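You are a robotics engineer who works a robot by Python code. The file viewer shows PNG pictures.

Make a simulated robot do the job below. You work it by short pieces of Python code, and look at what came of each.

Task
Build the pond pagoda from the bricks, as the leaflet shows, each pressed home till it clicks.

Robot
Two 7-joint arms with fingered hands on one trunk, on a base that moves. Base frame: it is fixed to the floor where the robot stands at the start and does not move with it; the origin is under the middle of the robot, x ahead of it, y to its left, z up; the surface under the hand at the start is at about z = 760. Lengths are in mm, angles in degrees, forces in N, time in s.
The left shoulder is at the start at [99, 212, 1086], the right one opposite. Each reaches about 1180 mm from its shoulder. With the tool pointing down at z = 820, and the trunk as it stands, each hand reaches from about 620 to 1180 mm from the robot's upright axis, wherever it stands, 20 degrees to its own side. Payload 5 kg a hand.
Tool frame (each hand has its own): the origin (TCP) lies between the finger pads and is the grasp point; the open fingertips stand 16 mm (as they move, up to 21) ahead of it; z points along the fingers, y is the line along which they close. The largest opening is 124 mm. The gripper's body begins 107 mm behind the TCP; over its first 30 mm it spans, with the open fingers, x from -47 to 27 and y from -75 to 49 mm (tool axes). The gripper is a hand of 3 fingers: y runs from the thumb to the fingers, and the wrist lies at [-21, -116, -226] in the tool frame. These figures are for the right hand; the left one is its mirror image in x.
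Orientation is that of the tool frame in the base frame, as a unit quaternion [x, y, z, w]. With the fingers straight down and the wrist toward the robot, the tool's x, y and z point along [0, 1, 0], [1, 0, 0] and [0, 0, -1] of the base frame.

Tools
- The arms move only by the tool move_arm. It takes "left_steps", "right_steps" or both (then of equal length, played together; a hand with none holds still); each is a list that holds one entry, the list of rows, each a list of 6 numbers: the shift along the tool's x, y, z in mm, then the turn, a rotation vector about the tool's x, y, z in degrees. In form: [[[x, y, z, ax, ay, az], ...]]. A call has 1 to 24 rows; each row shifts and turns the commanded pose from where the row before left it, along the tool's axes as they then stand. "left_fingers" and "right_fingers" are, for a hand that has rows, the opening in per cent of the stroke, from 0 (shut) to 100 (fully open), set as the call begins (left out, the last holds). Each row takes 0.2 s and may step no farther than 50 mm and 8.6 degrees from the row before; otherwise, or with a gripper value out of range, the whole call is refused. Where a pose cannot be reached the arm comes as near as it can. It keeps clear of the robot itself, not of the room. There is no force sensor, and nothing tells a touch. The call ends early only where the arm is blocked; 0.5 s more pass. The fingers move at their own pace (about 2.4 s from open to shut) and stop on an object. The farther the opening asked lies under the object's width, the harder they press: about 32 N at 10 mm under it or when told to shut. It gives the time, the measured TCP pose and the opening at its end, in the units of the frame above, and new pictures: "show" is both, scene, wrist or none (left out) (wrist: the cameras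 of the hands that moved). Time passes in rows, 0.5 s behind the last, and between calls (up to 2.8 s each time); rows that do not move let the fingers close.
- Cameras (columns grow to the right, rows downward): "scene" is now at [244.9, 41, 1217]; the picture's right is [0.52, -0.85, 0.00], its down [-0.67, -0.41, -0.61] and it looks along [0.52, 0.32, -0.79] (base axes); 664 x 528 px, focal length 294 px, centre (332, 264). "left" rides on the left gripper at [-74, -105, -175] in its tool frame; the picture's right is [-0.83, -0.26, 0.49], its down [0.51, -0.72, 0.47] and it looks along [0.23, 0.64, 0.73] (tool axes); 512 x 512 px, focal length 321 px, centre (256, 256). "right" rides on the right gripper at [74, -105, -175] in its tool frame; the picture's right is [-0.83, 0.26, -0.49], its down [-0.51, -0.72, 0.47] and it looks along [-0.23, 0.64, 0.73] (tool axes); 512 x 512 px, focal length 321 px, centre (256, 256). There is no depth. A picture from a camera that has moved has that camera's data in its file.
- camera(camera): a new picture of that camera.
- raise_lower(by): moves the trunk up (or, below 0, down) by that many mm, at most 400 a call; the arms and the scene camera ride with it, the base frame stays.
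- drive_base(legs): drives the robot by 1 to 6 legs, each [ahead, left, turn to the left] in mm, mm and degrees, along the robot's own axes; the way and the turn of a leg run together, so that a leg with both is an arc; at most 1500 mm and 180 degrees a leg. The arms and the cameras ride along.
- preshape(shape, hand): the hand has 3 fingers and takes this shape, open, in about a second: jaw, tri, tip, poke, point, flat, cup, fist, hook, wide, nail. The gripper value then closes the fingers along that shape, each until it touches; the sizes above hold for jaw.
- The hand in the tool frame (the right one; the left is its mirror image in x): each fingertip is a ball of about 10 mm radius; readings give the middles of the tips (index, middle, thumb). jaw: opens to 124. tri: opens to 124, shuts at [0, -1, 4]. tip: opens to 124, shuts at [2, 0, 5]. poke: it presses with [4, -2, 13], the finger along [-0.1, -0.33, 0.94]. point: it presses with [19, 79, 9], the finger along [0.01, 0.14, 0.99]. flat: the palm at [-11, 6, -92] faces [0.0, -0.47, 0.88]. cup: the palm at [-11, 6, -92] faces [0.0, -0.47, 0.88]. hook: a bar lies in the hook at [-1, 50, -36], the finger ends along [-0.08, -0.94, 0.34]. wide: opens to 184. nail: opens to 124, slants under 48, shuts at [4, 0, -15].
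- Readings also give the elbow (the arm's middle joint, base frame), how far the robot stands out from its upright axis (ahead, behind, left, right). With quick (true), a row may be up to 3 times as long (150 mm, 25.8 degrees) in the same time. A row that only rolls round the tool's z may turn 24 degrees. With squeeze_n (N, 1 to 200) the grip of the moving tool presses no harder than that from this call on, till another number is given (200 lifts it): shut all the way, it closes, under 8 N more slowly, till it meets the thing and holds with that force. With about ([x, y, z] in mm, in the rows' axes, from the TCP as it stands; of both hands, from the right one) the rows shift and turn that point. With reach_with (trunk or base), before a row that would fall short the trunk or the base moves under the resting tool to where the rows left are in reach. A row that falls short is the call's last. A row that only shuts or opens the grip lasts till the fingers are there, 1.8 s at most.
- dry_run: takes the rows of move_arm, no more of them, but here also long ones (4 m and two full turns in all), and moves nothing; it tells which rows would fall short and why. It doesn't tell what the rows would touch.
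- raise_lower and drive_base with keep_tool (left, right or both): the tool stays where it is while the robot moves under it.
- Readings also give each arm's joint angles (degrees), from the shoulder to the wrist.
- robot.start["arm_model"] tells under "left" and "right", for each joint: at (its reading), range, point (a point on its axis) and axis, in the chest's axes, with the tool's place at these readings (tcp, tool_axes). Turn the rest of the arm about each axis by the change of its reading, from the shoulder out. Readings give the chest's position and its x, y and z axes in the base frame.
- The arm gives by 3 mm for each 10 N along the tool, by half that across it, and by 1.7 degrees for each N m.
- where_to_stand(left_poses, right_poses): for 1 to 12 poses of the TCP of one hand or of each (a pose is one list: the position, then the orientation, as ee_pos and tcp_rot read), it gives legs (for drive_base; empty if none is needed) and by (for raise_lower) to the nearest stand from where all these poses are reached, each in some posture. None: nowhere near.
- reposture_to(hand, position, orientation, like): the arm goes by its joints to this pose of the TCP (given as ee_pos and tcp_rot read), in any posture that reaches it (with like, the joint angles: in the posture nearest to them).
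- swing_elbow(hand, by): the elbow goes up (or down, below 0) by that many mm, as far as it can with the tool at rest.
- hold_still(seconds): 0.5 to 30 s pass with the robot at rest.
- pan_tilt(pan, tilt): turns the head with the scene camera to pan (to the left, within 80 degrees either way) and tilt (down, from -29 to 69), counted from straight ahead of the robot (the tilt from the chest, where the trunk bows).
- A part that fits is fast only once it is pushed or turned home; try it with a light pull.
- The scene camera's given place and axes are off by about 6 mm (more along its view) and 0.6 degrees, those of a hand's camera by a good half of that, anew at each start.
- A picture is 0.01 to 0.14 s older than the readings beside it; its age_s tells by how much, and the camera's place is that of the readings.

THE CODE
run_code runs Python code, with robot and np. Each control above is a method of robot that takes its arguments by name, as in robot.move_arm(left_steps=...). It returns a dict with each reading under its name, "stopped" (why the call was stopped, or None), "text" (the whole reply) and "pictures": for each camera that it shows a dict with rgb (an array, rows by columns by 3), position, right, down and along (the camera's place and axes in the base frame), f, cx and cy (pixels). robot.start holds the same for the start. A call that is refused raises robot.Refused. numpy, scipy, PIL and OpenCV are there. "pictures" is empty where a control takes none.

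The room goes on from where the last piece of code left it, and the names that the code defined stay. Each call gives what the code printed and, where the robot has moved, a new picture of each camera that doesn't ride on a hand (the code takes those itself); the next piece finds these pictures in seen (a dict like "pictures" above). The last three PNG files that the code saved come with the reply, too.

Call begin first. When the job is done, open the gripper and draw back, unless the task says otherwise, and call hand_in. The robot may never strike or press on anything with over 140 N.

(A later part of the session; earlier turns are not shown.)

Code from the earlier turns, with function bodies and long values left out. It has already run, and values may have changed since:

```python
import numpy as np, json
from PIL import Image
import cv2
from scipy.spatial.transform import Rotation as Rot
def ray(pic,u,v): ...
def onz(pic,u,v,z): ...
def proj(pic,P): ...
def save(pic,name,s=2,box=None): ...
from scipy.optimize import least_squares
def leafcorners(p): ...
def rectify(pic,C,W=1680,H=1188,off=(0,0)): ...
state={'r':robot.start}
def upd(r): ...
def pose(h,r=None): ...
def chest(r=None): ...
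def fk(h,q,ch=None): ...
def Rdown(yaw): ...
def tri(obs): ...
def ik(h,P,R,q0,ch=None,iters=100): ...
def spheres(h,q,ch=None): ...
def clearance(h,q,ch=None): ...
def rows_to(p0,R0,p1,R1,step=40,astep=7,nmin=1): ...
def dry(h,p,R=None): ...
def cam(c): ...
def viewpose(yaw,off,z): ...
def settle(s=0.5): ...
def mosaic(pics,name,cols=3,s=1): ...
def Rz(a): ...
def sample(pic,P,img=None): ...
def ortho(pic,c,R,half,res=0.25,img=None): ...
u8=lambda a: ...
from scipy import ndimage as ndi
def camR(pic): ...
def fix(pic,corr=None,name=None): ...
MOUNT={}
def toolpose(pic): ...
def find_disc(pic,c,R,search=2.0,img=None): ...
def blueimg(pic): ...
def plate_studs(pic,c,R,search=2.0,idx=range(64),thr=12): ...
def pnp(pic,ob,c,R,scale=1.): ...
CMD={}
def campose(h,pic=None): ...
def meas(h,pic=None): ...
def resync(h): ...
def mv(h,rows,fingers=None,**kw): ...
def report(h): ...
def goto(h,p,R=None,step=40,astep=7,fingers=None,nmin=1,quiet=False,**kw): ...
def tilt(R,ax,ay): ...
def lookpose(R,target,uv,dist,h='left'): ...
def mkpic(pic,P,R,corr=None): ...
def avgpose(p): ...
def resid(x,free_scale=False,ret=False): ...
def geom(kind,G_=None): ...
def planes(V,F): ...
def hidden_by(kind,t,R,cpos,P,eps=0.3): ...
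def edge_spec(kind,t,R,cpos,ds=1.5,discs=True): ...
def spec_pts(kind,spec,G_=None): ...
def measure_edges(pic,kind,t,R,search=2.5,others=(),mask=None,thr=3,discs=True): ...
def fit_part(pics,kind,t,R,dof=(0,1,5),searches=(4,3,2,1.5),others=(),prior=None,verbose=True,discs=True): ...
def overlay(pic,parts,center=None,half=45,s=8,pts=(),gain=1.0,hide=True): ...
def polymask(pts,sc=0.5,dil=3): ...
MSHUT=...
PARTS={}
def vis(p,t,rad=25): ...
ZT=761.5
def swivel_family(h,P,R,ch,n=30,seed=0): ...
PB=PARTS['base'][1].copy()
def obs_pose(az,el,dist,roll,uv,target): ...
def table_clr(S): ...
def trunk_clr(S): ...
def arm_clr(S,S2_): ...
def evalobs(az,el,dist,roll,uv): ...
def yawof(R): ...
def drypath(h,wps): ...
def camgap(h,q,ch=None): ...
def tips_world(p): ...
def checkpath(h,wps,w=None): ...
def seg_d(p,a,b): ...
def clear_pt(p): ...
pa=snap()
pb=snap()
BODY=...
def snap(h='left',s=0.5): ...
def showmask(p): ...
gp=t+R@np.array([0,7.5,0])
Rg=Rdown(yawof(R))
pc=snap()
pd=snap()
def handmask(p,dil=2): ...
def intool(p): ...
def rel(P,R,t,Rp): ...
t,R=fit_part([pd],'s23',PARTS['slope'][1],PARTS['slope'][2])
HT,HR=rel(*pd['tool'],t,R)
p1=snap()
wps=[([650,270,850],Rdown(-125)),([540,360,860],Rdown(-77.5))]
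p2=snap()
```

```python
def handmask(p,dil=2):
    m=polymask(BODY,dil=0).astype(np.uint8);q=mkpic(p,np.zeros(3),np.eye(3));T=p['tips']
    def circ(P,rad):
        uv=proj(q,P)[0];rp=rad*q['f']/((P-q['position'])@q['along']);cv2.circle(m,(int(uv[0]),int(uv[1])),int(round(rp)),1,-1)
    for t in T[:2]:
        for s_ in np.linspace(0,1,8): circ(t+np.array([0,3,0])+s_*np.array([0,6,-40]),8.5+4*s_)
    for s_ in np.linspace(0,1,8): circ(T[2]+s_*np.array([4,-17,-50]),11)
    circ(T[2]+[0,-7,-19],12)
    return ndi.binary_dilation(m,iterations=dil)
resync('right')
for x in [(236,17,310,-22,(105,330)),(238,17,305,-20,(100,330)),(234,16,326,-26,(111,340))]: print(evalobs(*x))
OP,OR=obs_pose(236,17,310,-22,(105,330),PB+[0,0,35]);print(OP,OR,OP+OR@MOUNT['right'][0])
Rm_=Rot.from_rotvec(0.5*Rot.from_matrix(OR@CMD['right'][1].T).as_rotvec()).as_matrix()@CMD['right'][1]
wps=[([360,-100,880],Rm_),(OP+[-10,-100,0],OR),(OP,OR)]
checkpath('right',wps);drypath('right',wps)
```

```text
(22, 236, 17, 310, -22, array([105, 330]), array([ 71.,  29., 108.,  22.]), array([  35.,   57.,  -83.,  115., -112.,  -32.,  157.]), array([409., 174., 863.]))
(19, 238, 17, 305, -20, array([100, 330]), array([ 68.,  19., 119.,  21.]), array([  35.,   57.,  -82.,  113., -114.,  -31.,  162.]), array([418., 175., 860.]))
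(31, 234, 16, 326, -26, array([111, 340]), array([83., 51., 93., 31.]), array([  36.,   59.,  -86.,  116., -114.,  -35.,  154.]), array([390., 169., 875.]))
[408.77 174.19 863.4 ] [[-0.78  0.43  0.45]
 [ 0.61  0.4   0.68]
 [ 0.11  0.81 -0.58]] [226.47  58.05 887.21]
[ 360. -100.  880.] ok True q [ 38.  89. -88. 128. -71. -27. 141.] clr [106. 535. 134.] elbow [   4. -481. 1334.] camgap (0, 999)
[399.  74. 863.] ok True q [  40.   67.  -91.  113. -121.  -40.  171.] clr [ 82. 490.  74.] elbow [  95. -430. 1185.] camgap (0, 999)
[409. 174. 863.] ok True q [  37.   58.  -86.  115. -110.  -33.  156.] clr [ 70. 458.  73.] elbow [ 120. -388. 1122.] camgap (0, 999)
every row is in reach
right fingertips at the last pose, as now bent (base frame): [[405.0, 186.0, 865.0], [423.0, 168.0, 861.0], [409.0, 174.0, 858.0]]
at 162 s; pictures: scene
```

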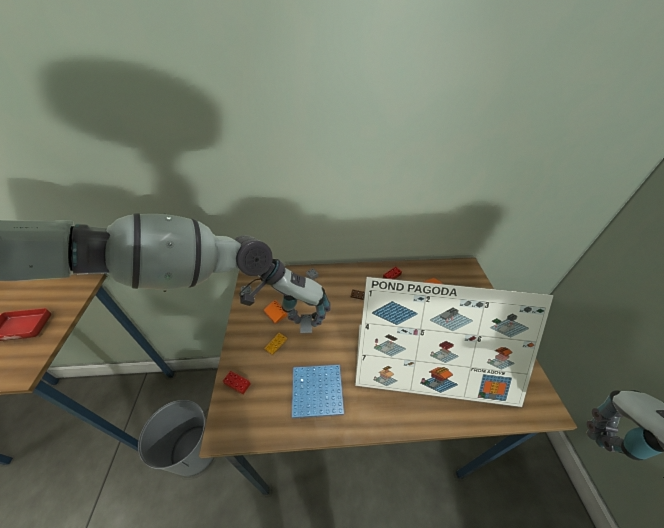

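```python
OP,OR=obs_pose(234,16,320,-24,(111,335),PB+[0,0,35])
R00=CMD['right'][1];rv=Rot.from_matrix(OR@R00.T).as_rotvec();Rf=lambda f:Rot.from_rotvec(f*rv).as_matrix()@R00
wps=[([360,-100,890],Rf(0.45)),([380,60,875],Rf(0.8)),(OP,OR)]
checkpath('right',wps)
for w in wps: goto('right',*w,step=30,astep=6)
po=snap('right');save(po,'a.png',2)
```

```text
[ 360. -100.  890.] ok True q [ 36.  90. -85. 131. -60. -28. 131.] clr [109. 533. 147.] elbow [   1. -482. 1341.] camgap (0, 999)
[380.  60. 875.] ok True q [ 35.  72. -86. 123. -95. -33. 147.] clr [ 99. 502. 103.] elbow [  64. -447. 1209.] camgap (0, 999)
[395. 170. 869.] ok True q [  38.   59.  -89.  116. -110.  -36.  154.] clr [ 87. 476.  73.] elbow [ 117. -393. 1128.] camgap (0, 999)
right cmd [ 360. -100.  890.] meas-cmd [-0.3 -0.3 -1. ] aerr [-0.3 -0.1 -0. ] w 0.0 q [ 35  90 -84 131 -59 -28 130] clr [109. 533. 148.]
right cmd [380.  60. 875.] meas-cmd [0.4 0.6 1.1] aerr [-0.1 -0.1  0.1] w 0.0 q [ 34  72 -84 124 -95 -33 147] clr [100. 503. 103.]
right cmd [395.1 170.3 868.6] meas-cmd [-0.5 -0.4  2.2] aerr [-0.2  0.1 -0.2] w 0.0 q [  36   58  -86  116 -111  -35  154] clr [ 88. 477.  73.]
at 167 s; pictures: scene, a.png
```

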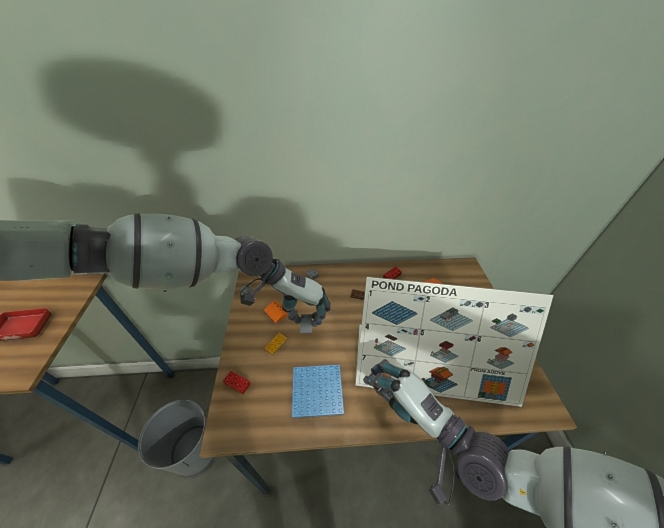

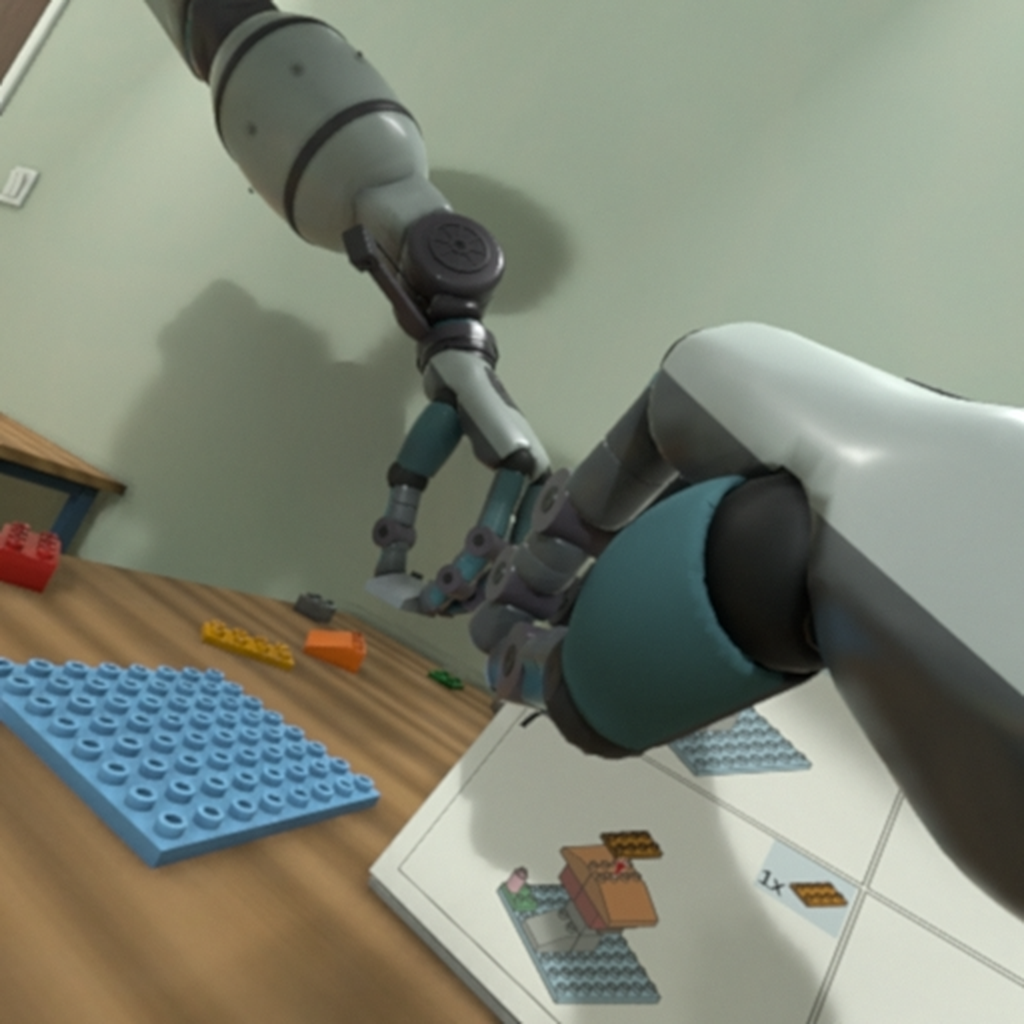

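```python
BT,BR=np.array([392.3,303.8,ZT]),Rz(-77.47)   # nominal plate frame used for all fits
def slot(i,j,z,rot=0): return BT+BR@np.array([(i-3.5)*16,(j-3.5)*16,6.4+z]),BR@Rz(rot)
TARGET=dict(slope=('s23',)+slot(3.5,1,0),greyA=('b22',)+slot(3.5,3.5,0),greyB=('b22',)+slot(3.5,3.5,19.2),green=('p22',)+slot(.5,.5,0),brown=('p24',)+slot(3.5,3.5,38.4,90),pink=('r11',)+slot(0,0,6.4),
 redL=('b24',)+slot(2.5,3.5,44.8),redR=('b24',)+slot(4.5,3.5,44.8),orgL=('s34',)+slot(2,3.5,64,-90),orgR=('s34',)+slot(5,3.5,64,90),yel=('p24',)+slot(3.5,3.5,83.2))
BUILT=[('base',BT,BR)]
MRIGHT=MSHUT[:,::-1].copy()
def movecam(pic,d,c=None):
    c=BT if c is None else c
    Q=Rot.from_rotvec(np.radians(d[3:])).as_matrix();o=dict(pic)
    o.update(position=c+Q@(pic['position']-c)+d[:3],right=Q@pic['right'],down=Q@pic['down'],along=Q@pic['along']);return o
def lock(pic,parts=None,others=(),sig=(4,4,0.7,0.15,0.15,2),searches=(4,3,2,1.5,1.2),d0=None,verbose=True):
    parts=BUILT if parts is None else parts
    d=np.zeros(6) if d0 is None else np.array(d0,float)
    for sr in searches:
        q=movecam(pic,d);Ps=[];Ms=[]
        for n_,(k,t,R) in enumerate(parts):
            qq=q
            if k=='base':
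                f=q['rgb'].astype(np.float32);b=f[...,2]*1.15-0.15*f[...,0];qq=dict(q);qq['rgb']=np.stack([b,b,b],-1)*0.75+0.25*f
            m=measure_edges(qq,k,t,R,sr,[x for n2,x in enumerate(parts) if n2!=n_]+list(others))
            if len(m[0]): Ps.append(t+spec_pts(k,m[0])[0]@R.T);Ms.append(m)
        P=np.vstack(Ps);uv,nn,w=[np.concatenate([m[i] for m in Ms]) for i in (1,2,3)];fs=max(0.3,sr/5)
        f0=lambda x:((proj(movecam(pic,x),P)-uv)*nn).sum(1)*w
        def ff(x):
            e=f0(x);return np.r_[np.sign(e)*fs*np.sqrt(np.log1p((e/fs)**2)),x/np.array(sig)*1.0]
        d=least_squares(ff,d).x
    if verbose: print('lock',pic['name'],d.round(2),'n',len(P),'mad',np.median(np.abs(f0(d))).round(2))
    o=movecam(pic,d);o['d']=d
    if 'tool' in pic:
        Q=Rot.from_rotvec(np.radians(d[3:])).as_matrix();P_,R_=pic['tool'];o['tool']=(BT+Q@(P_-BT)+d[:3],Q@R_)
    return o
po['mask']=MRIGHT
lo=lock(po,sig=(8,8,8,1,1,1),searches=(7,5,4,3,2,1.5,1.2))
A=overlay(lo,BUILT,half=100,s=7);Image.fromarray(A[250:1150]).save('a.png')
def toolfor(t,R,HT,HR): Rt=R@HR.T;return t-Rt@HT,Rt
k,t,R=TARGET['slope'];P,Rt=toolfor(t,R,HT,HR);print(P,yawof(Rt)-90)
wps=[(P+[0,0,60],Rt),(P+[0,0,12],Rt)];checkpath('left',wps)
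```

```text
lock right [-1.11  3.58 -0.43 -0.3   0.2  -0.01] n 882 mad 0.2
[360.91 294.68 785.89] -76.69111845233361
[361. 295. 846.] ok True q [  76.   57. -109.  127.   54.  -32.    3.] clr [ 48. 252. 112.] elbow [ 244.  802. 1249.] camgap (0, 999)
[361. 295. 798.] ok True q [  72.   55. -109.  122.   50.  -29.    3.] clr [ 63. 400.  64.] elbow [ 247.  792. 1225.] camgap (0, 999)
at 167 s; pictures: a.png
```

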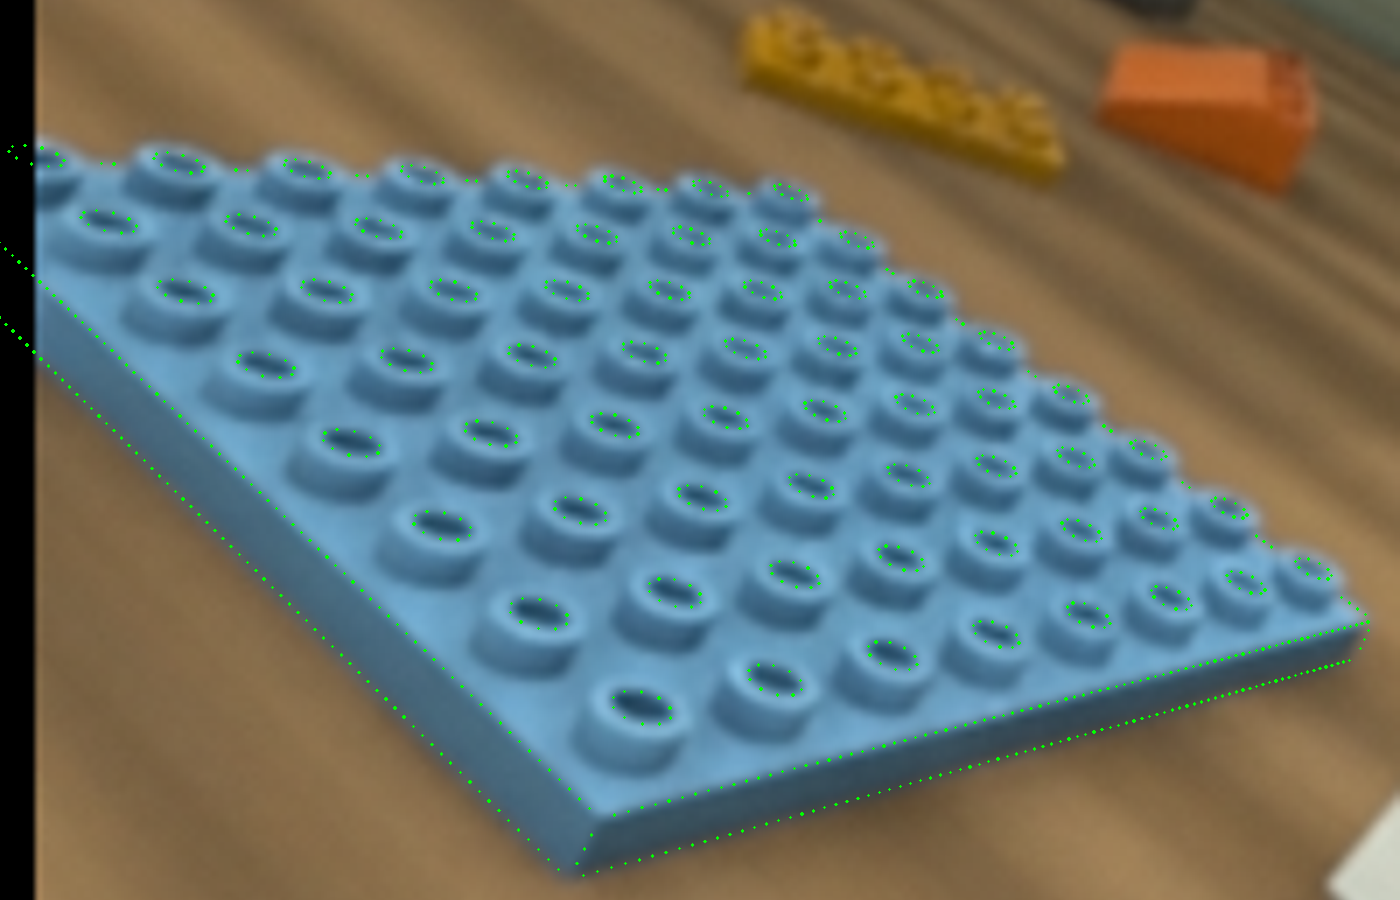

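```python
D_OBS=lo['d'].copy()
for w in wps: goto('left',*w,step=20,astep=5)
def obsmask(p,pl):
    # mask in the right picture: own hand plus the left fingers
    m=MRIGHT.astype(np.uint8).copy();P,R=pl['tool'];T=pl['tips']
    def circ(X,rad):
        X=P+R@X;uv=proj(p,X)[0];rp=rad*p['f']/((X-p['position'])@p['along'])*1.08;cv2.circle(m,(int(round(uv[0])),int(round(uv[1]))),int(round(rp)),1,-1)
    cl=R.T@(p['position']-P);front=[np.sign(t[1])==np.sign(cl[1]) or abs(cl[1])<abs(t[1]) for t in T]
    for n_,t in enumerate(T):
        if not front[n_]: continue
        dv=np.array([0,22,-22]) if n_<2 else np.array([0,-8,-30])
        for s_ in np.linspace(0,1,6): circ(t+s_*dv,10.5+3*s_)
    return m>0
def both(held=None):
    pl=snap('left');po=snap('right',0)
    oth=[]
    if held is not None:
        P,R=pl['tool'];oth=[(held[0],P+R@held[1],R@held[2])]
    ll=lock(pl,others=oth,d0=state.get('dl'));state['dl']=ll['d']
    po['mask']=obsmask(movecam(po,D_OBS),ll)
    if held is not None:
        P,R=ll['tool'];oth=[(held[0],P+R@held[1],R@held[2])]
    lo=lock(po,others=oth,sig=(8,8,8,0.7,0.7,2),d0=state.get('do',D_OBS));state['do']=lo['d']
    lo['mask']=obsmask(lo,ll)
    return ll,lo
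def relto(name,t,R):
    k,t0,R0=TARGET[name];return BR.T@(t-t0),np.degrees(Rot.from_matrix(BR.T@R@R0.T@BR).as_rotvec())
def show2(ll,lo,parts,name='a.png',half=55,s=6.5,gain=1.4,raw=True,center=None):
    ims=[overlay(p,parts,half=half,s=s,gain=gain,center=center) for p in (ll,lo)]
    if raw: ims+=[overlay(p,[],center=parts[0][1] if center is None else center,half=half,s=s,gain=gain) for p in (ll,lo)]
    mosaic(ims,name,2)
ll,lo=both(('s23',HT,HR))
P,R=ll['tool'];t0,R0=P+R@HT,R@HR;print('pred',relto('slope',t0,R0))
t1,R1=fit_part([ll,lo],'s23',t0,R0,dof=range(6),searches=(3,2,1.5,1.2),others=BUILT);print('fit',relto('slope',t1,R1))
show2(ll,lo,[('s23',t1,R1)]+BUILT)
```

```text
left cmd [360.9 294.7 845.9] meas-cmd [-0.6 -1.5  0.4] aerr [-0.1 -0.1  0. ] w 26.0 q [  76   57 -109  127   53  -32    3] clr [ 85. 401. 112.]
left cmd [360.9 294.7 797.9] meas-cmd [-0.2 -0.8 -1.2] aerr [-0.1  0.   0. ] w 26.0 q [  72   55 -109  122   50  -29    2] clr [ 62. 399.  63.]
lock left [-0.08  0.78 -0.4   0.03  0.01 -0.  ] n 457 mad 0.12
lock right [-0.23  3.95 -0.14 -0.14  0.2  -0.04] n 605 mad 0.2
pred (array([-0.82, -0.51, 11.4 ]), array([-0.04, -0.01, -0.03]))
s23 t [352.29 295.59 778.57] ypr [-76.69   0.27   0.52] n 203 mad 0.21
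fit (array([-0.67, -0.84, 10.67]), array([0.52, 0.28, 0.78]))
at 170 s; pictures: scene, a.png
```

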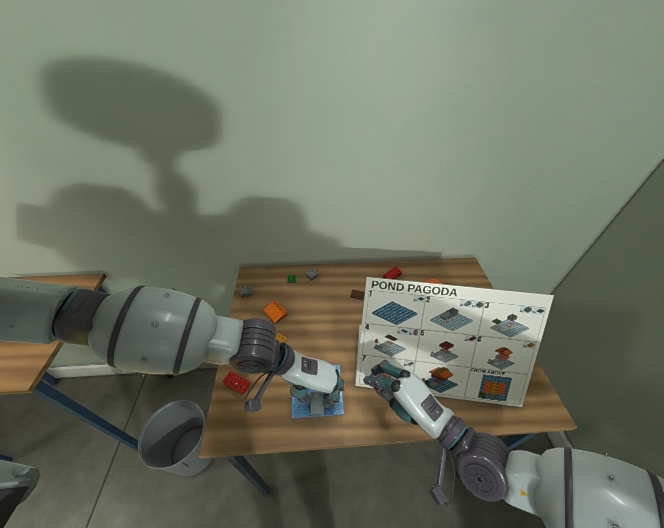

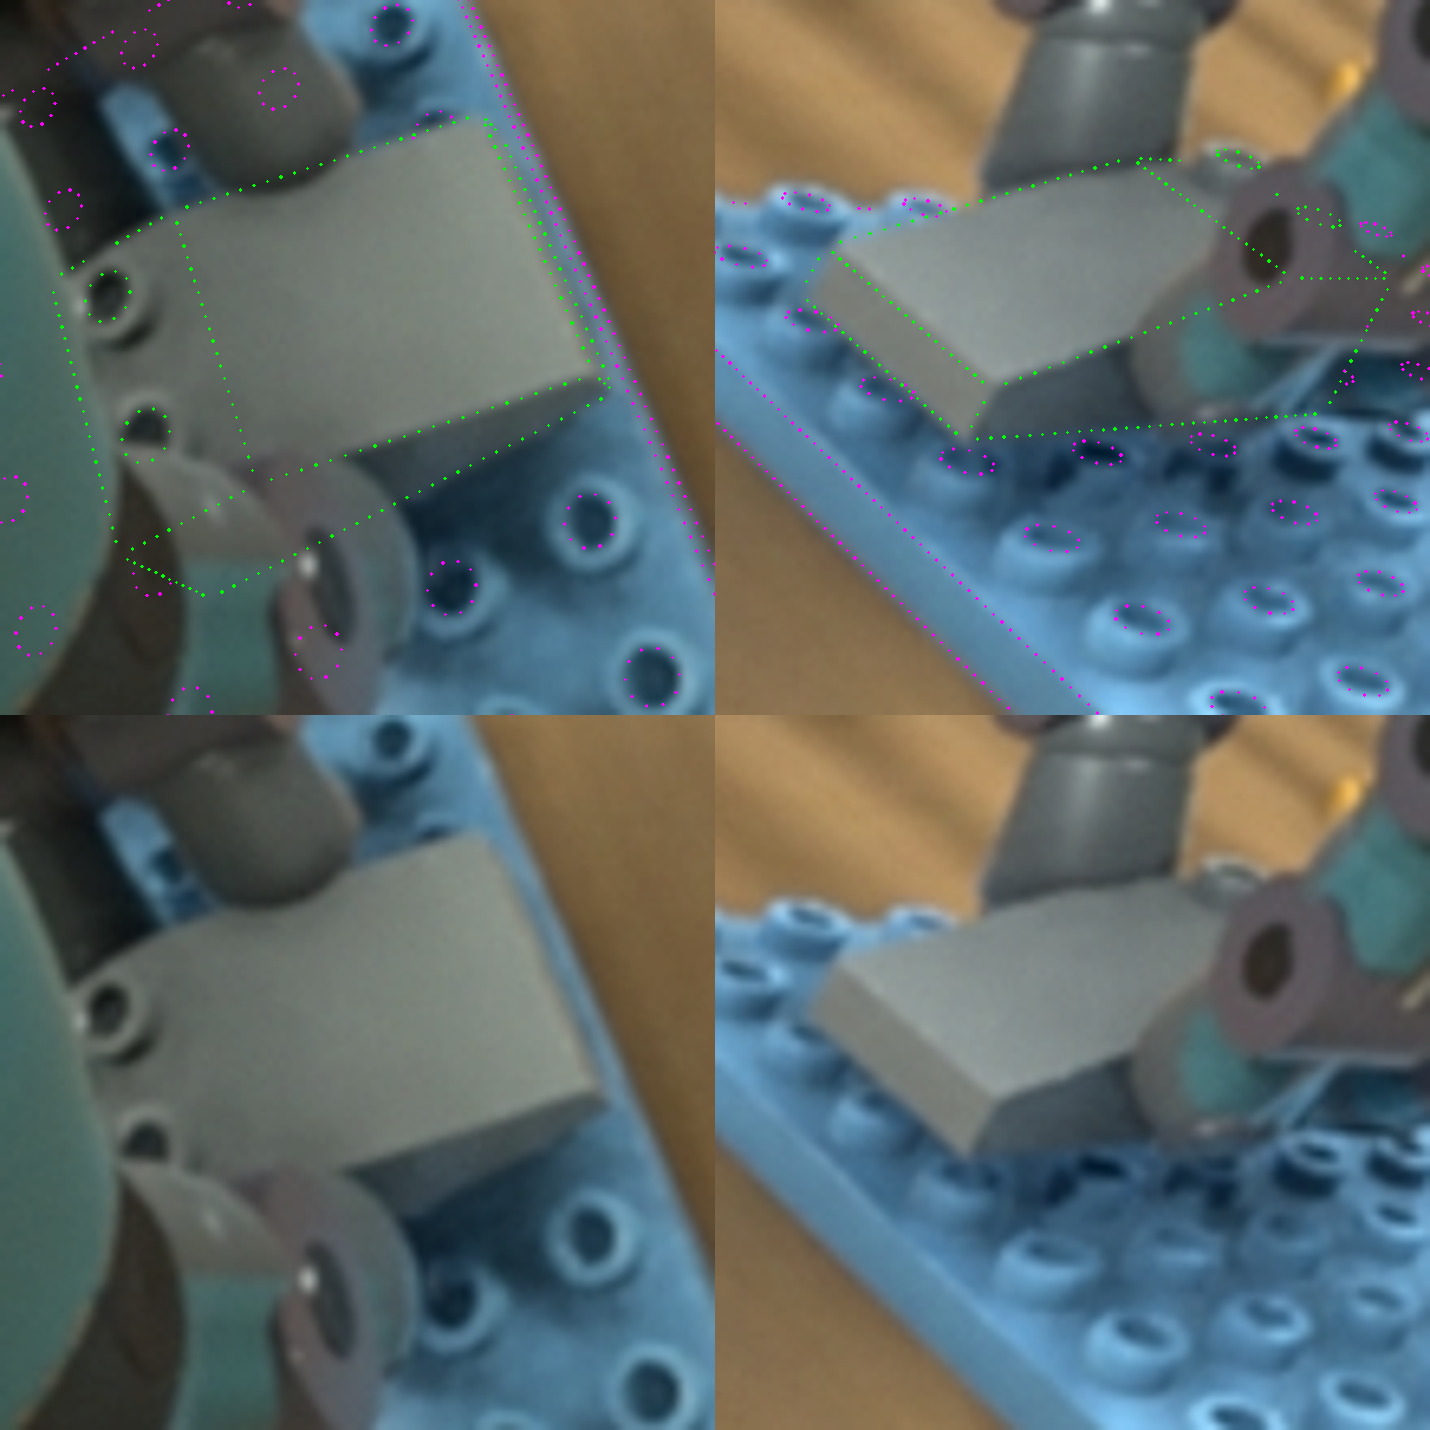

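```python
HOLD={}
def measure(name,show=True,free=False,sig_t=1.5,sig_r=(1.0,1.0,2.0),file='a.png',searches=(2.5,2,1.5,1.2),**kw):
    kind=TARGET[name][0];ll,lo=both((kind,HOLD['t'],HOLD['R']))
    P,R=ll['tool'];t0,R0=P+R@HOLD['t'],R@HOLD['R']
    pr=lambda t,R_:np.r_[(t-t0)/sig_t,np.degrees(Rot.from_matrix(R_@R0.T).as_rotvec())/np.array(sig_r)]
    t1,R1=fit_part([ll,lo],kind,t0,R0,dof=range(6),searches=searches,others=BUILT,prior=pr)
    print('  pred',*relto(name,t0,R0),' FIT',*relto(name,t1,R1),'w',state['r']['left_width'],'tipz',ll['tips'][:,2])
    HOLD.update(ll=ll,lo=lo,wt=t1,wR=R1);HOLD['t'],HOLD['R']=rel(P,R,t1,R1)
    if show: show2(ll,lo,[(kind,t1,R1)]+BUILT,file,**kw)
    return t1,R1
def align(name,z,xy=(0,0),rot=1.0,step=3):
    k,t,R=TARGET[name];t1,R1=HOLD['wt'],HOLD['wR'];Pl,Rl=HOLD['ll']['tool']
    dR=Rot.from_rotvec(Rot.from_matrix(R@R1.T).as_rotvec()*rot).as_matrix();tg=t+BR@np.array([xy[0],xy[1],z])
    Pn=tg+dR@(Pl-t1);Rn=dR@Rl
    Pc,Rc_=CMD['left']
    return goto('left',Pc+Rc_@Rl.T@(Pn-Pl),Rc_@Rl.T@Rn,step=step,astep=1)
def dz(d,step=1.0,**kw): return goto('left',CMD['left'][0]+[0,0,d],step=step,**kw)
HOLD.update(t=HT,R=HR)
measure('slope',show=False)
align('slope',5.5);measure('slope');
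```

```text
lock left [-0.1   0.81 -0.38  0.03  0.01 -0.  ] n 465 mad 0.14
lock right [-0.31  3.91 -0.09 -0.16  0.2  -0.04] n 604 mad 0.19
s23 t [352.59 295.71 778.78] ypr [-77.14   0.77  -0.17] n 201 mad 0.2
  pred [-0.85 -0.49 11.42] [-0.04 -0.02 -0.03]  FIT [-0.71 -0.52 10.88] [-0.17  0.77  0.33] w 26.2 tipz [4.8 5.3 2.8]
left cmd [361.5 294.3 792.6] meas-cmd [ 1.3  0.9 -1. ] aerr [ 0.1  0.3 -0.2] w 26.3 q [  72   55 -110  121   51  -28    1] clr [ 60. 399.  58.]
lock left [-0.62  0.5   0.22  0.06  0.02 -0.11] n 463 mad 0.12
lock right [-0.32  3.91 -0.04 -0.15  0.19 -0.04] n 548 mad 0.2
s23 t [353.05 295.72 773.74] ypr [-77.75   0.78  -0.11] n 208 mad 0.21
  pred [-0.39  0.19  5.68] [-0.11  0.18 -0.17]  FIT [-0.62 -0.07  5.84] [-0.11  0.78 -0.28] w 26.3 tipz [4.8 5.3 2.8]
at 172 s; pictures: scene, a.png
```

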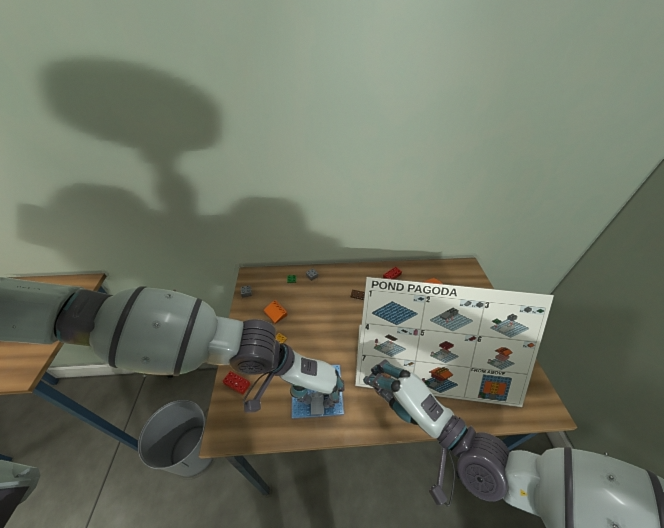

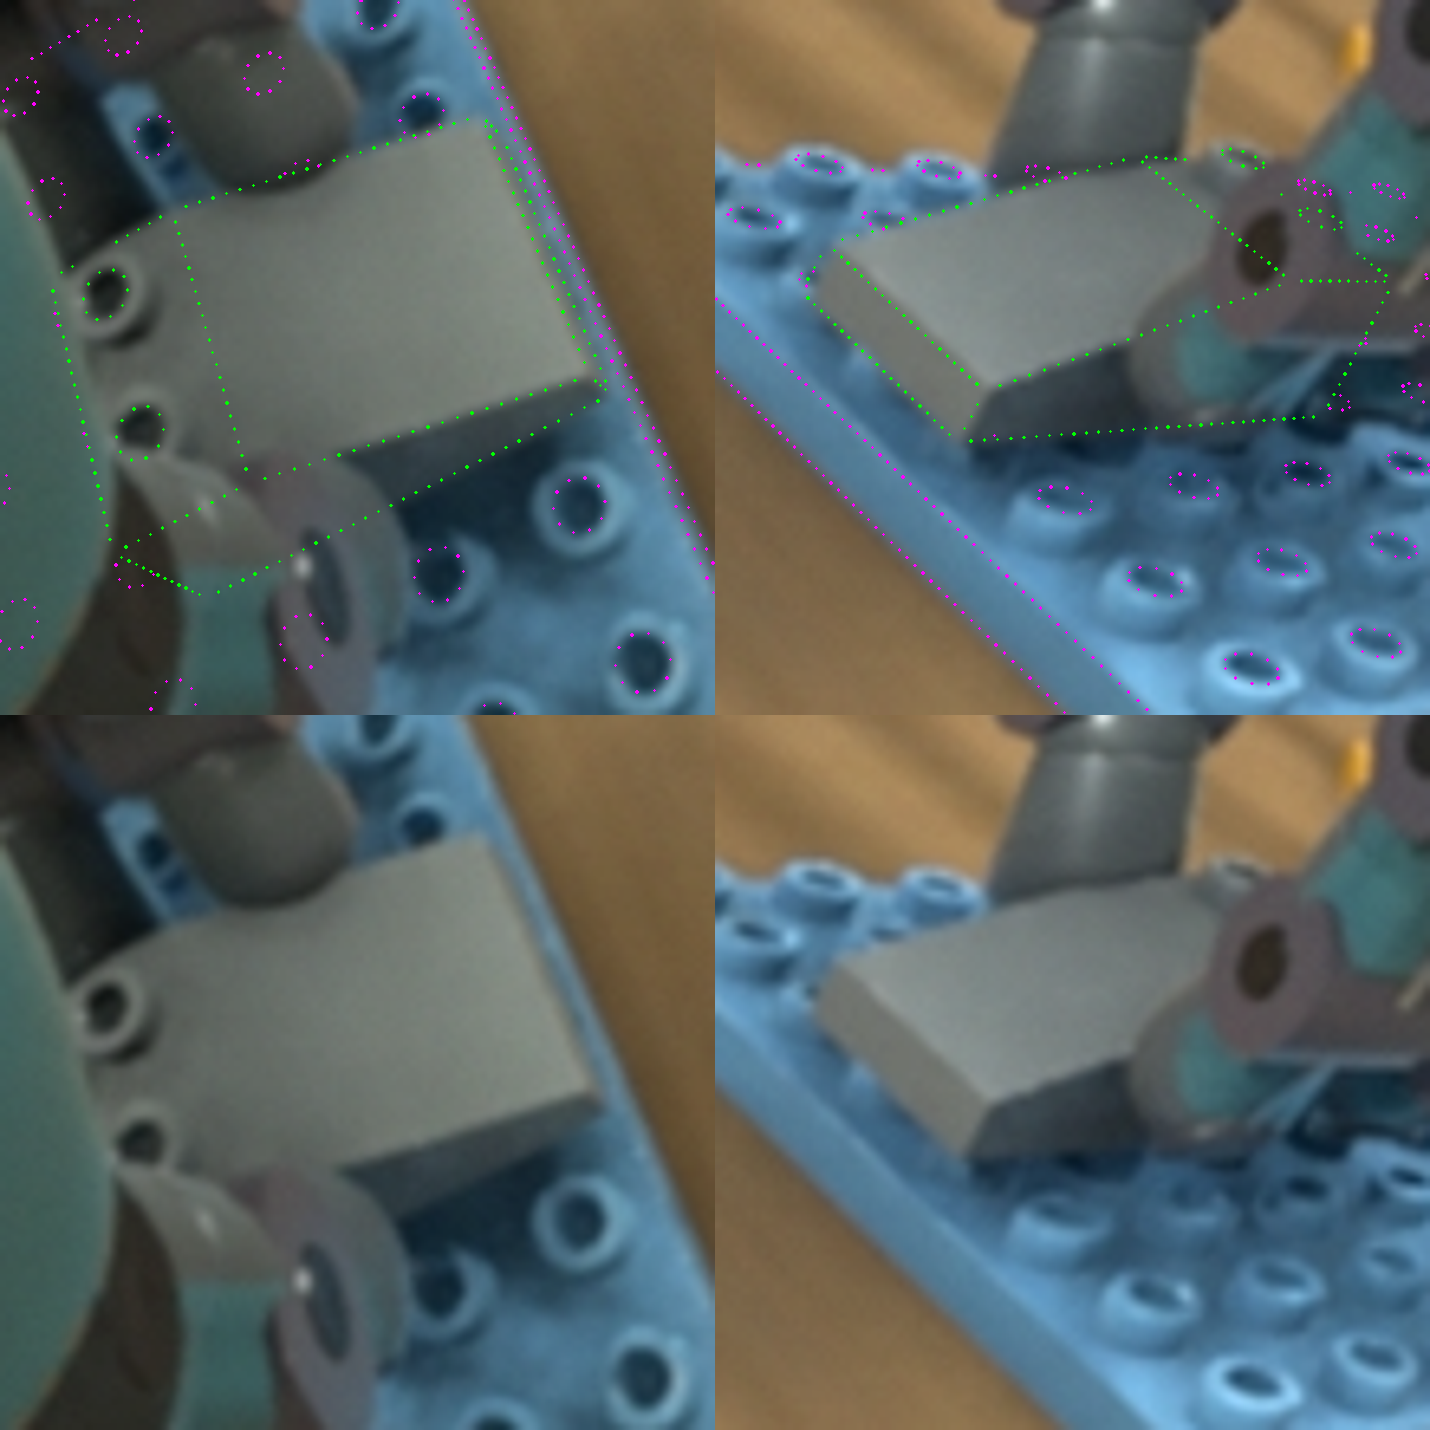

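```python
import io,contextlib
def qmeasure(name,**kw):
    b=io.StringIO()
    with contextlib.redirect_stdout(b): o=measure(name,**kw)
    L=b.getvalue().strip().split('\n');print(L[-1],'| plate',HOLD['lo']['d'][[0,1,5]]);return o
align('slope',4.5,rot=0.4);qmeasure('slope',show=False)
for k in range(3):
    dz(-1.7);qmeasure('slope',show=(k==2))
```

```text
left cmd [361.6 293.8 791.2] meas-cmd [-0.3  0.3 -0.7] aerr [-0.  -0.1 -0.2] w 26.3 q [  71   55 -109  121   50  -27    2] clr [ 60. 400.  58.]
  pred [0.66 0.18 4.6 ] [ 0.19  0.34 -0.29]  FIT [0.8  0.3  4.33] [ 0.28  0.38 -0.27] w 26.3 tipz [4.8 5.3 2.8] | plate [-0.17  3.87 -0.08]
left cmd [361.6 293.8 789.5] meas-cmd [-0.6  0.4 -0. ] aerr [-0.  -0.2 -0.2] w 26.4 q [  71   55 -109  121   50  -27    2] clr [ 59. 400.  56.]
  pred [0.21 0.24 3.34] [ 0.3   0.36 -0.29]  FIT [0.12 0.08 3.54] [ 0.11  0.38 -0.05] w 26.4 tipz [4.8 5.3 2.8] | plate [-0.49  4.36 -0.1 ]
left cmd [361.6 293.8 787.8] meas-cmd [ 0.7 -0.2  0.3] aerr [-0.  -0.2 -0.2] w 26.5 q [  71   55 -109  121   50  -27    2] clr [ 59. 400.  55.]
  pred [0.26 0.09 2.64] [ 0.1   0.41 -0.04]  FIT [0.11 0.19 3.26] [-0.23  0.56 -0.04] w 26.5 tipz [4.8 4.7 2.8] | plate [-0.66  4.39 -0.07]
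left cmd [361.6 293.8 786.1] meas-cmd [ 0.5 -0.3  1.6] aerr [-0.  -0.2 -0.2] w 27.1 q [  71   55 -109  121   50  -27    2] clr [ 59. 401.  55.]
  pred [0.21 0.21 2.81] [-0.22  0.57 -0.05]  FIT [0.05 0.2  3.12] [-0.52  0.67 -0.1 ] w 27.1 tipz [4.8 4.7 2.8] | plate [-0.77  4.55 -0.08]
at 177 s; pictures: scene, a.png
```

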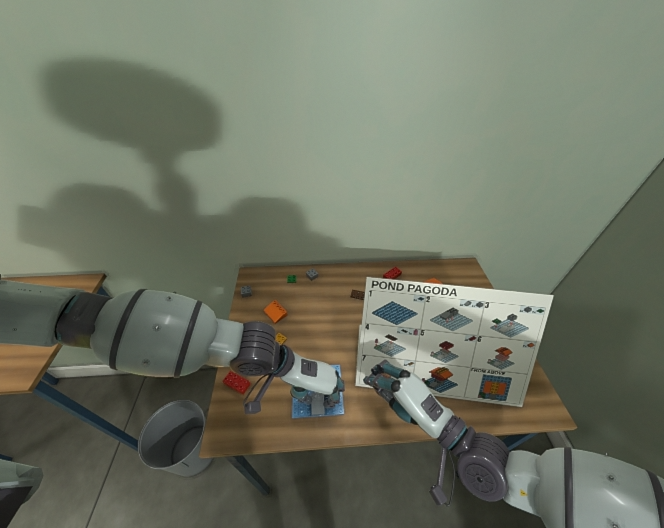

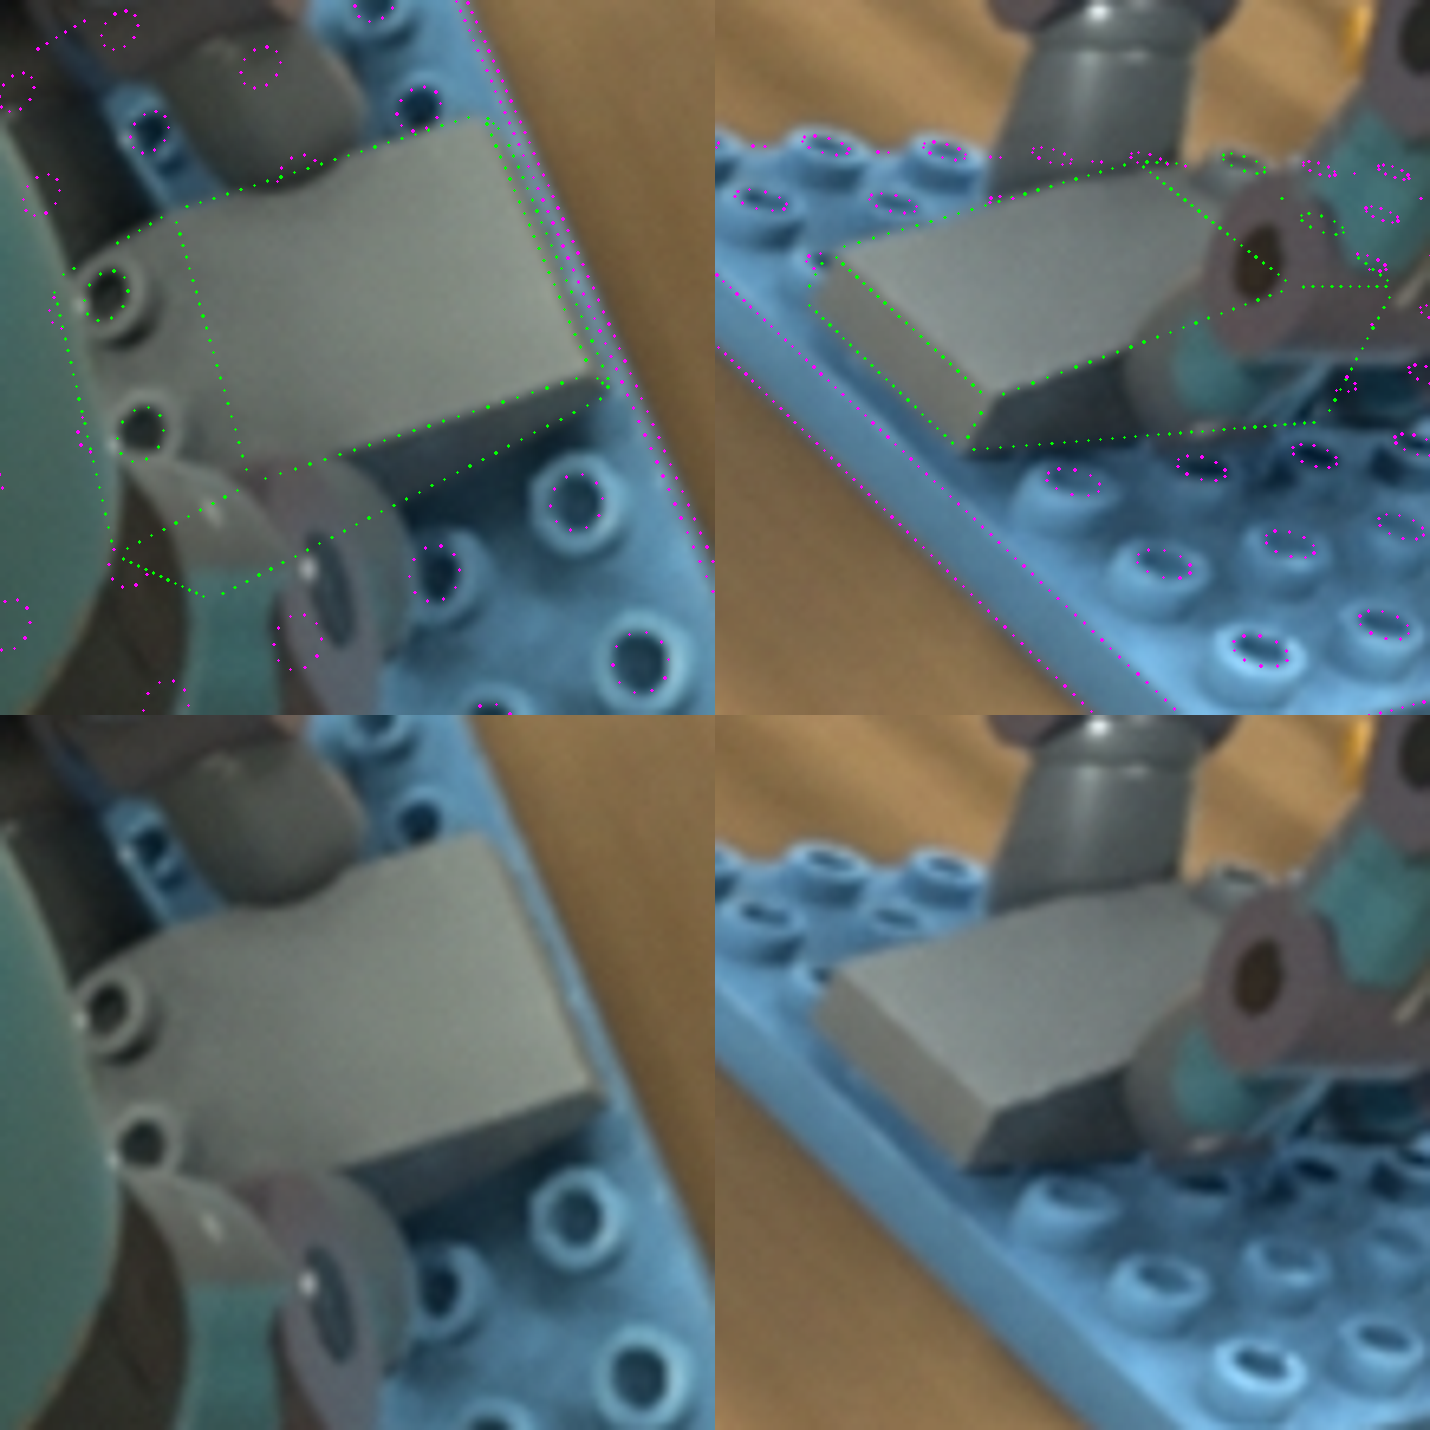

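```python
for k in range(4):
    dz(-2,squeeze_n=25,fingers=0);t1,R1=qmeasure('slope',show=True)
    if relto('slope',t1,R1)[0][2]<1.0: break
```

```text
left cmd [361.6 293.8 784.1] meas-cmd [1.7 0.6 3.7] aerr [-0.  -0.3 -0.1] w 25.2 q [  71   55 -109  121   50  -27    2] clr [ 59. 401.  55.]
  pred [0.46 0.39 2.72] [-0.46  0.66 -0.03]  FIT [0.   0.18 2.84] [-0.67  0.39 -0.13] w 25.2 tipz [4.5 5.3 2.8] | plate [-0.88  4.47 -0.06]
left cmd [361.6 293.8 782.1] meas-cmd [ 0.9 -0.1  5. ] aerr [-0.  -0.3 -0.1] w 25.1 q [  71   55 -109  121   50  -27    2] clr [ 58. 401.  53.]
  pred [0.2  0.44 1.77] [-0.68  0.41 -0.1 ]  FIT [0.05 0.18 2.35] [-1.71  0.2  -0.29] w 25.1 tipz [4.5 5.3 2.9] | plate [-0.84  4.51 -0.16]
left cmd [361.6 293.8 780.1] meas-cmd [ 1.1 -1.2  5.3] aerr [-0.  -0.2 -0.1] w 25.1 q [  71   55 -109  120   50  -27    2] clr [ 57. 401.  52.]
  pred [0.09 0.36 1.5 ] [-1.77  0.2  -0.26]  FIT [-0.08  0.22  1.86] [-2.22  0.17 -0.25] w 25.1 tipz [4.5 5.3 2.9] | plate [-0.87  4.56 -0.14]
left cmd [361.6 293.8 778.1] meas-cmd [ 1.1 -1.1  7.2] aerr [-0.  -0.1 -0.2] w 25.1 q [  71   55 -109  120   50  -27    2] clr [ 57. 401.  53.]
  pred [-0.06  0.28  1.52] [-2.19  0.19 -0.18]  FIT [-0.09  0.16  1.69] [-2.74  0.14 -0.28] w 25.1 tipz [4.5 5.3 2.9] | plate [-1.08  4.55 -0.12]
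at 181 s; pictures: scene, a.png
```

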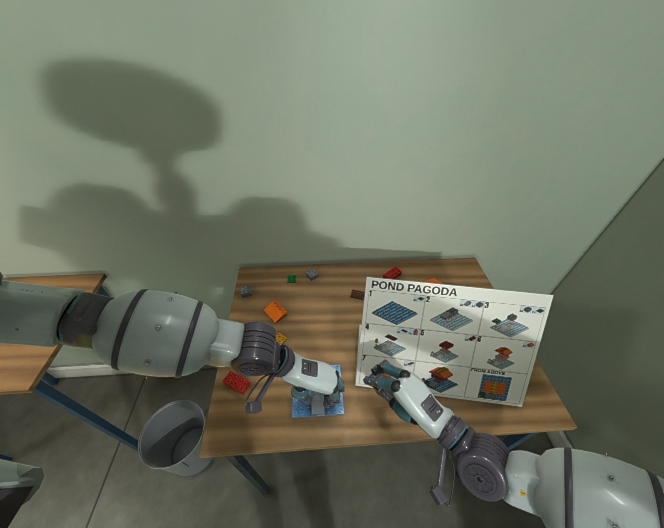

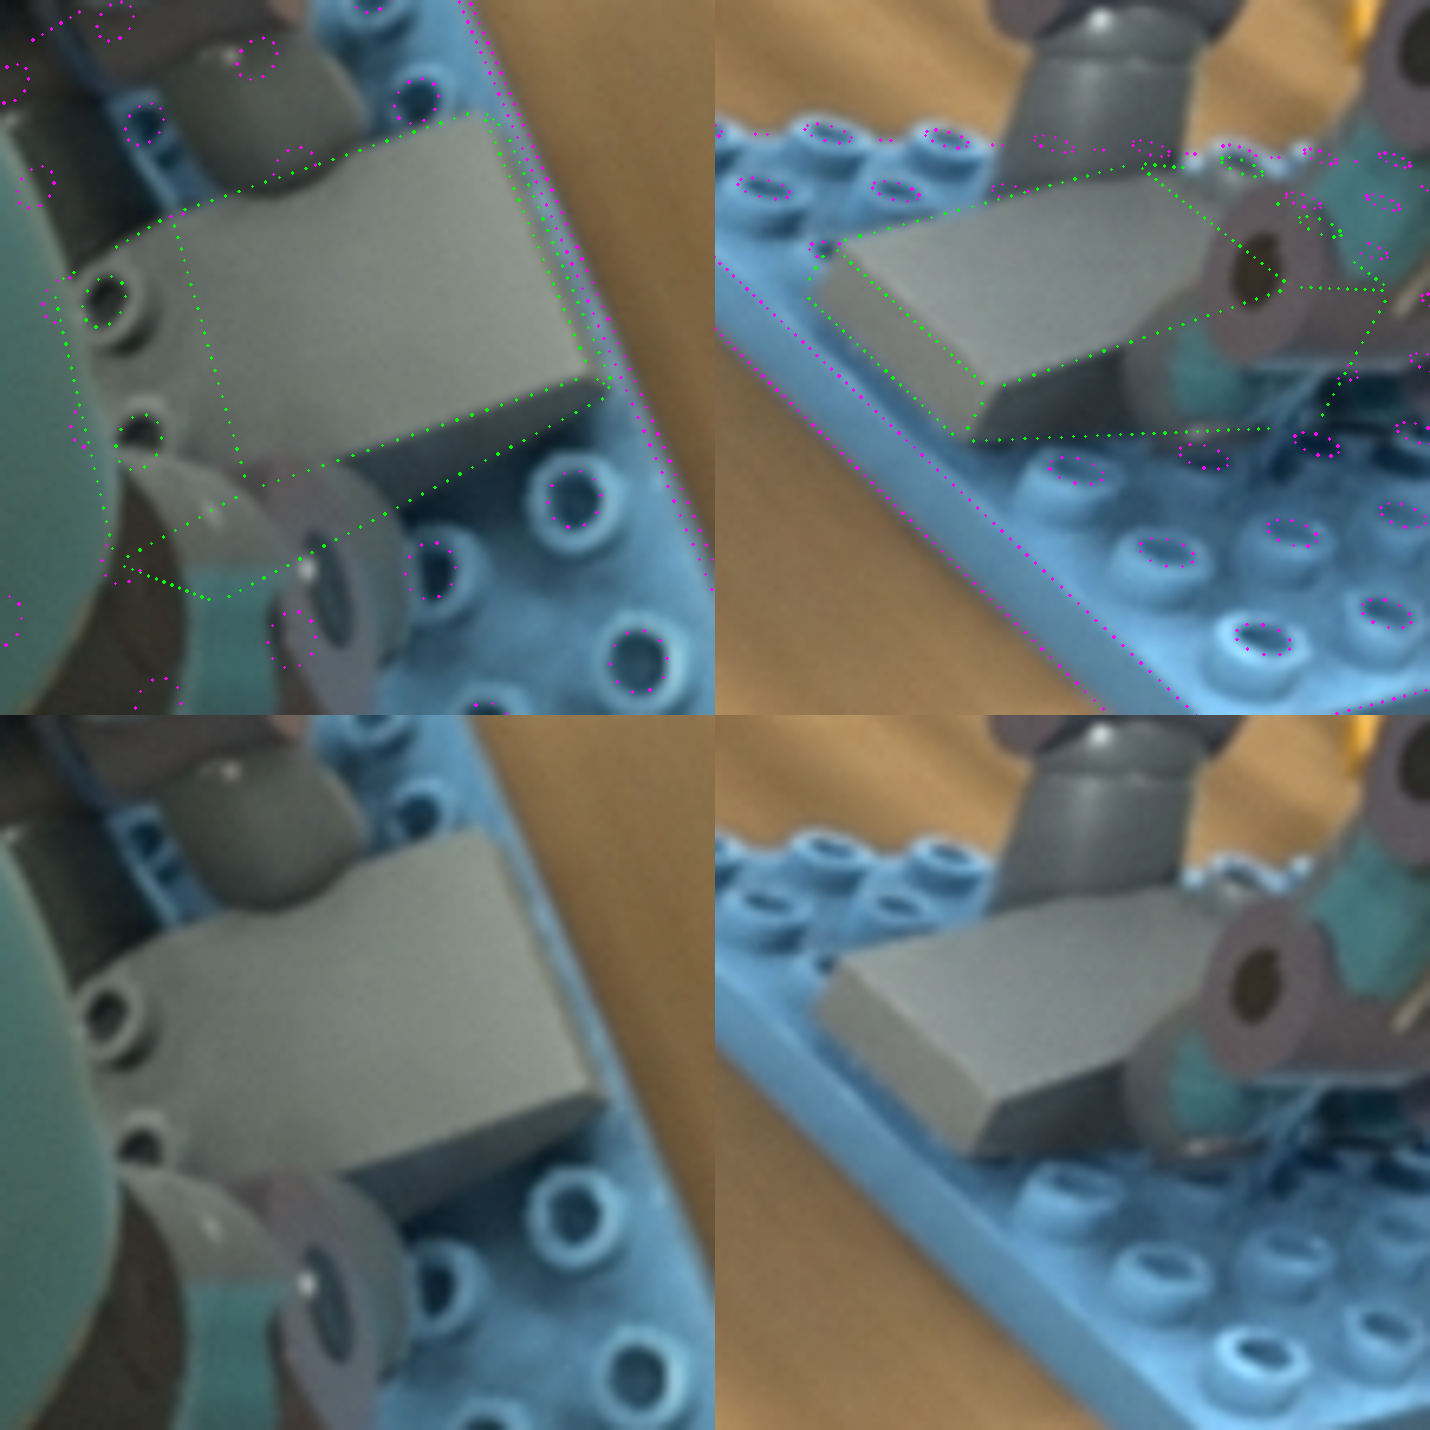

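```python
dz(7,step=2)
r=mv('left',[[0]*6],fingers=38)
dz(55,step=10)
def part_state(name,t0=None,R0=None,file='a.png',extra_sig=1.0,**kw):
    kind,tt,RR=TARGET[name];t0=tt+[0,0,1.0] if t0 is None else t0;R0=RR if R0 is None else R0
    b=io.StringIO()
    with contextlib.redirect_stdout(b):
        pl=snap('left');po=snap('right',0);oth=[(kind,t0,R0)]
        ll=lock(pl,others=oth,d0=state.get('dl'));state['dl']=ll['d']
        po['mask']=obsmask(movecam(po,state['do']),ll)
        lo=lock(po,others=oth,sig=(8,8,8,0.7,0.7,2),d0=state['do']);state['do']=lo['d']
        pr=lambda t,R_:np.r_[(t-tt)/np.array([0.5,0.5,5])/extra_sig,np.degrees(Rot.from_matrix(R_@RR.T).as_rotvec())/np.array([5,5,1.])/extra_sig]
        t1,R1=fit_part([ll,lo],kind,t0,R0,dof=range(6),searches=(3,2.5,2,1.5,1.2),others=BUILT,prior=pr)
    V=geom(kind)[0];C=V[V[:,2]==0]
    if kind=='r11': C=C[::6]
    hz=(t1+C@R1.T)[:,2]-tt[2];ij=((C@RR.T)@BR)[:,:2]
    print(name,'rel',*relto(name,t1,R1),'corner gaps',{f'{a:+.0f},{b_:+.0f}':round(h,1) for (a,b_),h in zip(ij,hz.tolist())},'| dl',ll['d'][[0,1,2,5]],'do',lo['d'][[0,1,5]])
    HOLD.update(ll=ll,lo=lo,wt=t1,wR=R1)
    if file: show2(ll,lo,[(kind,t1,R1)]+BUILT,file,**kw)
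    return t1,R1
part_state('slope',HOLD['wt'],HOLD['wR'])
r=upd(robot.preshape(shape='poke',hand='left'));print(r['left_fingertips'],r['left_width'])
pl=snap('left');po=snap('right',0);mosaic([pl,po],'b.png',2,1.5)
```

```text
left cmd [361.6 293.8 785.1] meas-cmd [ 1.1 -0.8  0.8] aerr [-0.  -0.1 -0.2] w 24.8 q [  71   55 -109  121   50  -27    2] clr [ 58. 401.  55.]
left cmd [361.6 293.8 840.1] meas-cmd [-0.6  0.5  0.3] aerr [ 0.1 -0.1 -0.2] w 47.0 q [  75   57 -109  126   53  -30    2] clr [ 84. 401. 109.]
slope rel [0.04 0.25 1.84] [-3.49  0.23  0.09] corner gaps {'+16,-24': 3.2, '+16,+24': 0.3, '-16,-24': 3.4, '-16,+24': 0.5} | dl [ 0.29  1.23  0.31 -0.82] do [-1.02  7.64 -0.82]
[[-5.9, -7.5, 0.7], [12.8, -3.4, -51.3], [-23.2, 5.7, -44.0]] 0.0
at 188 s; pictures: scene, a.png, b.png
```

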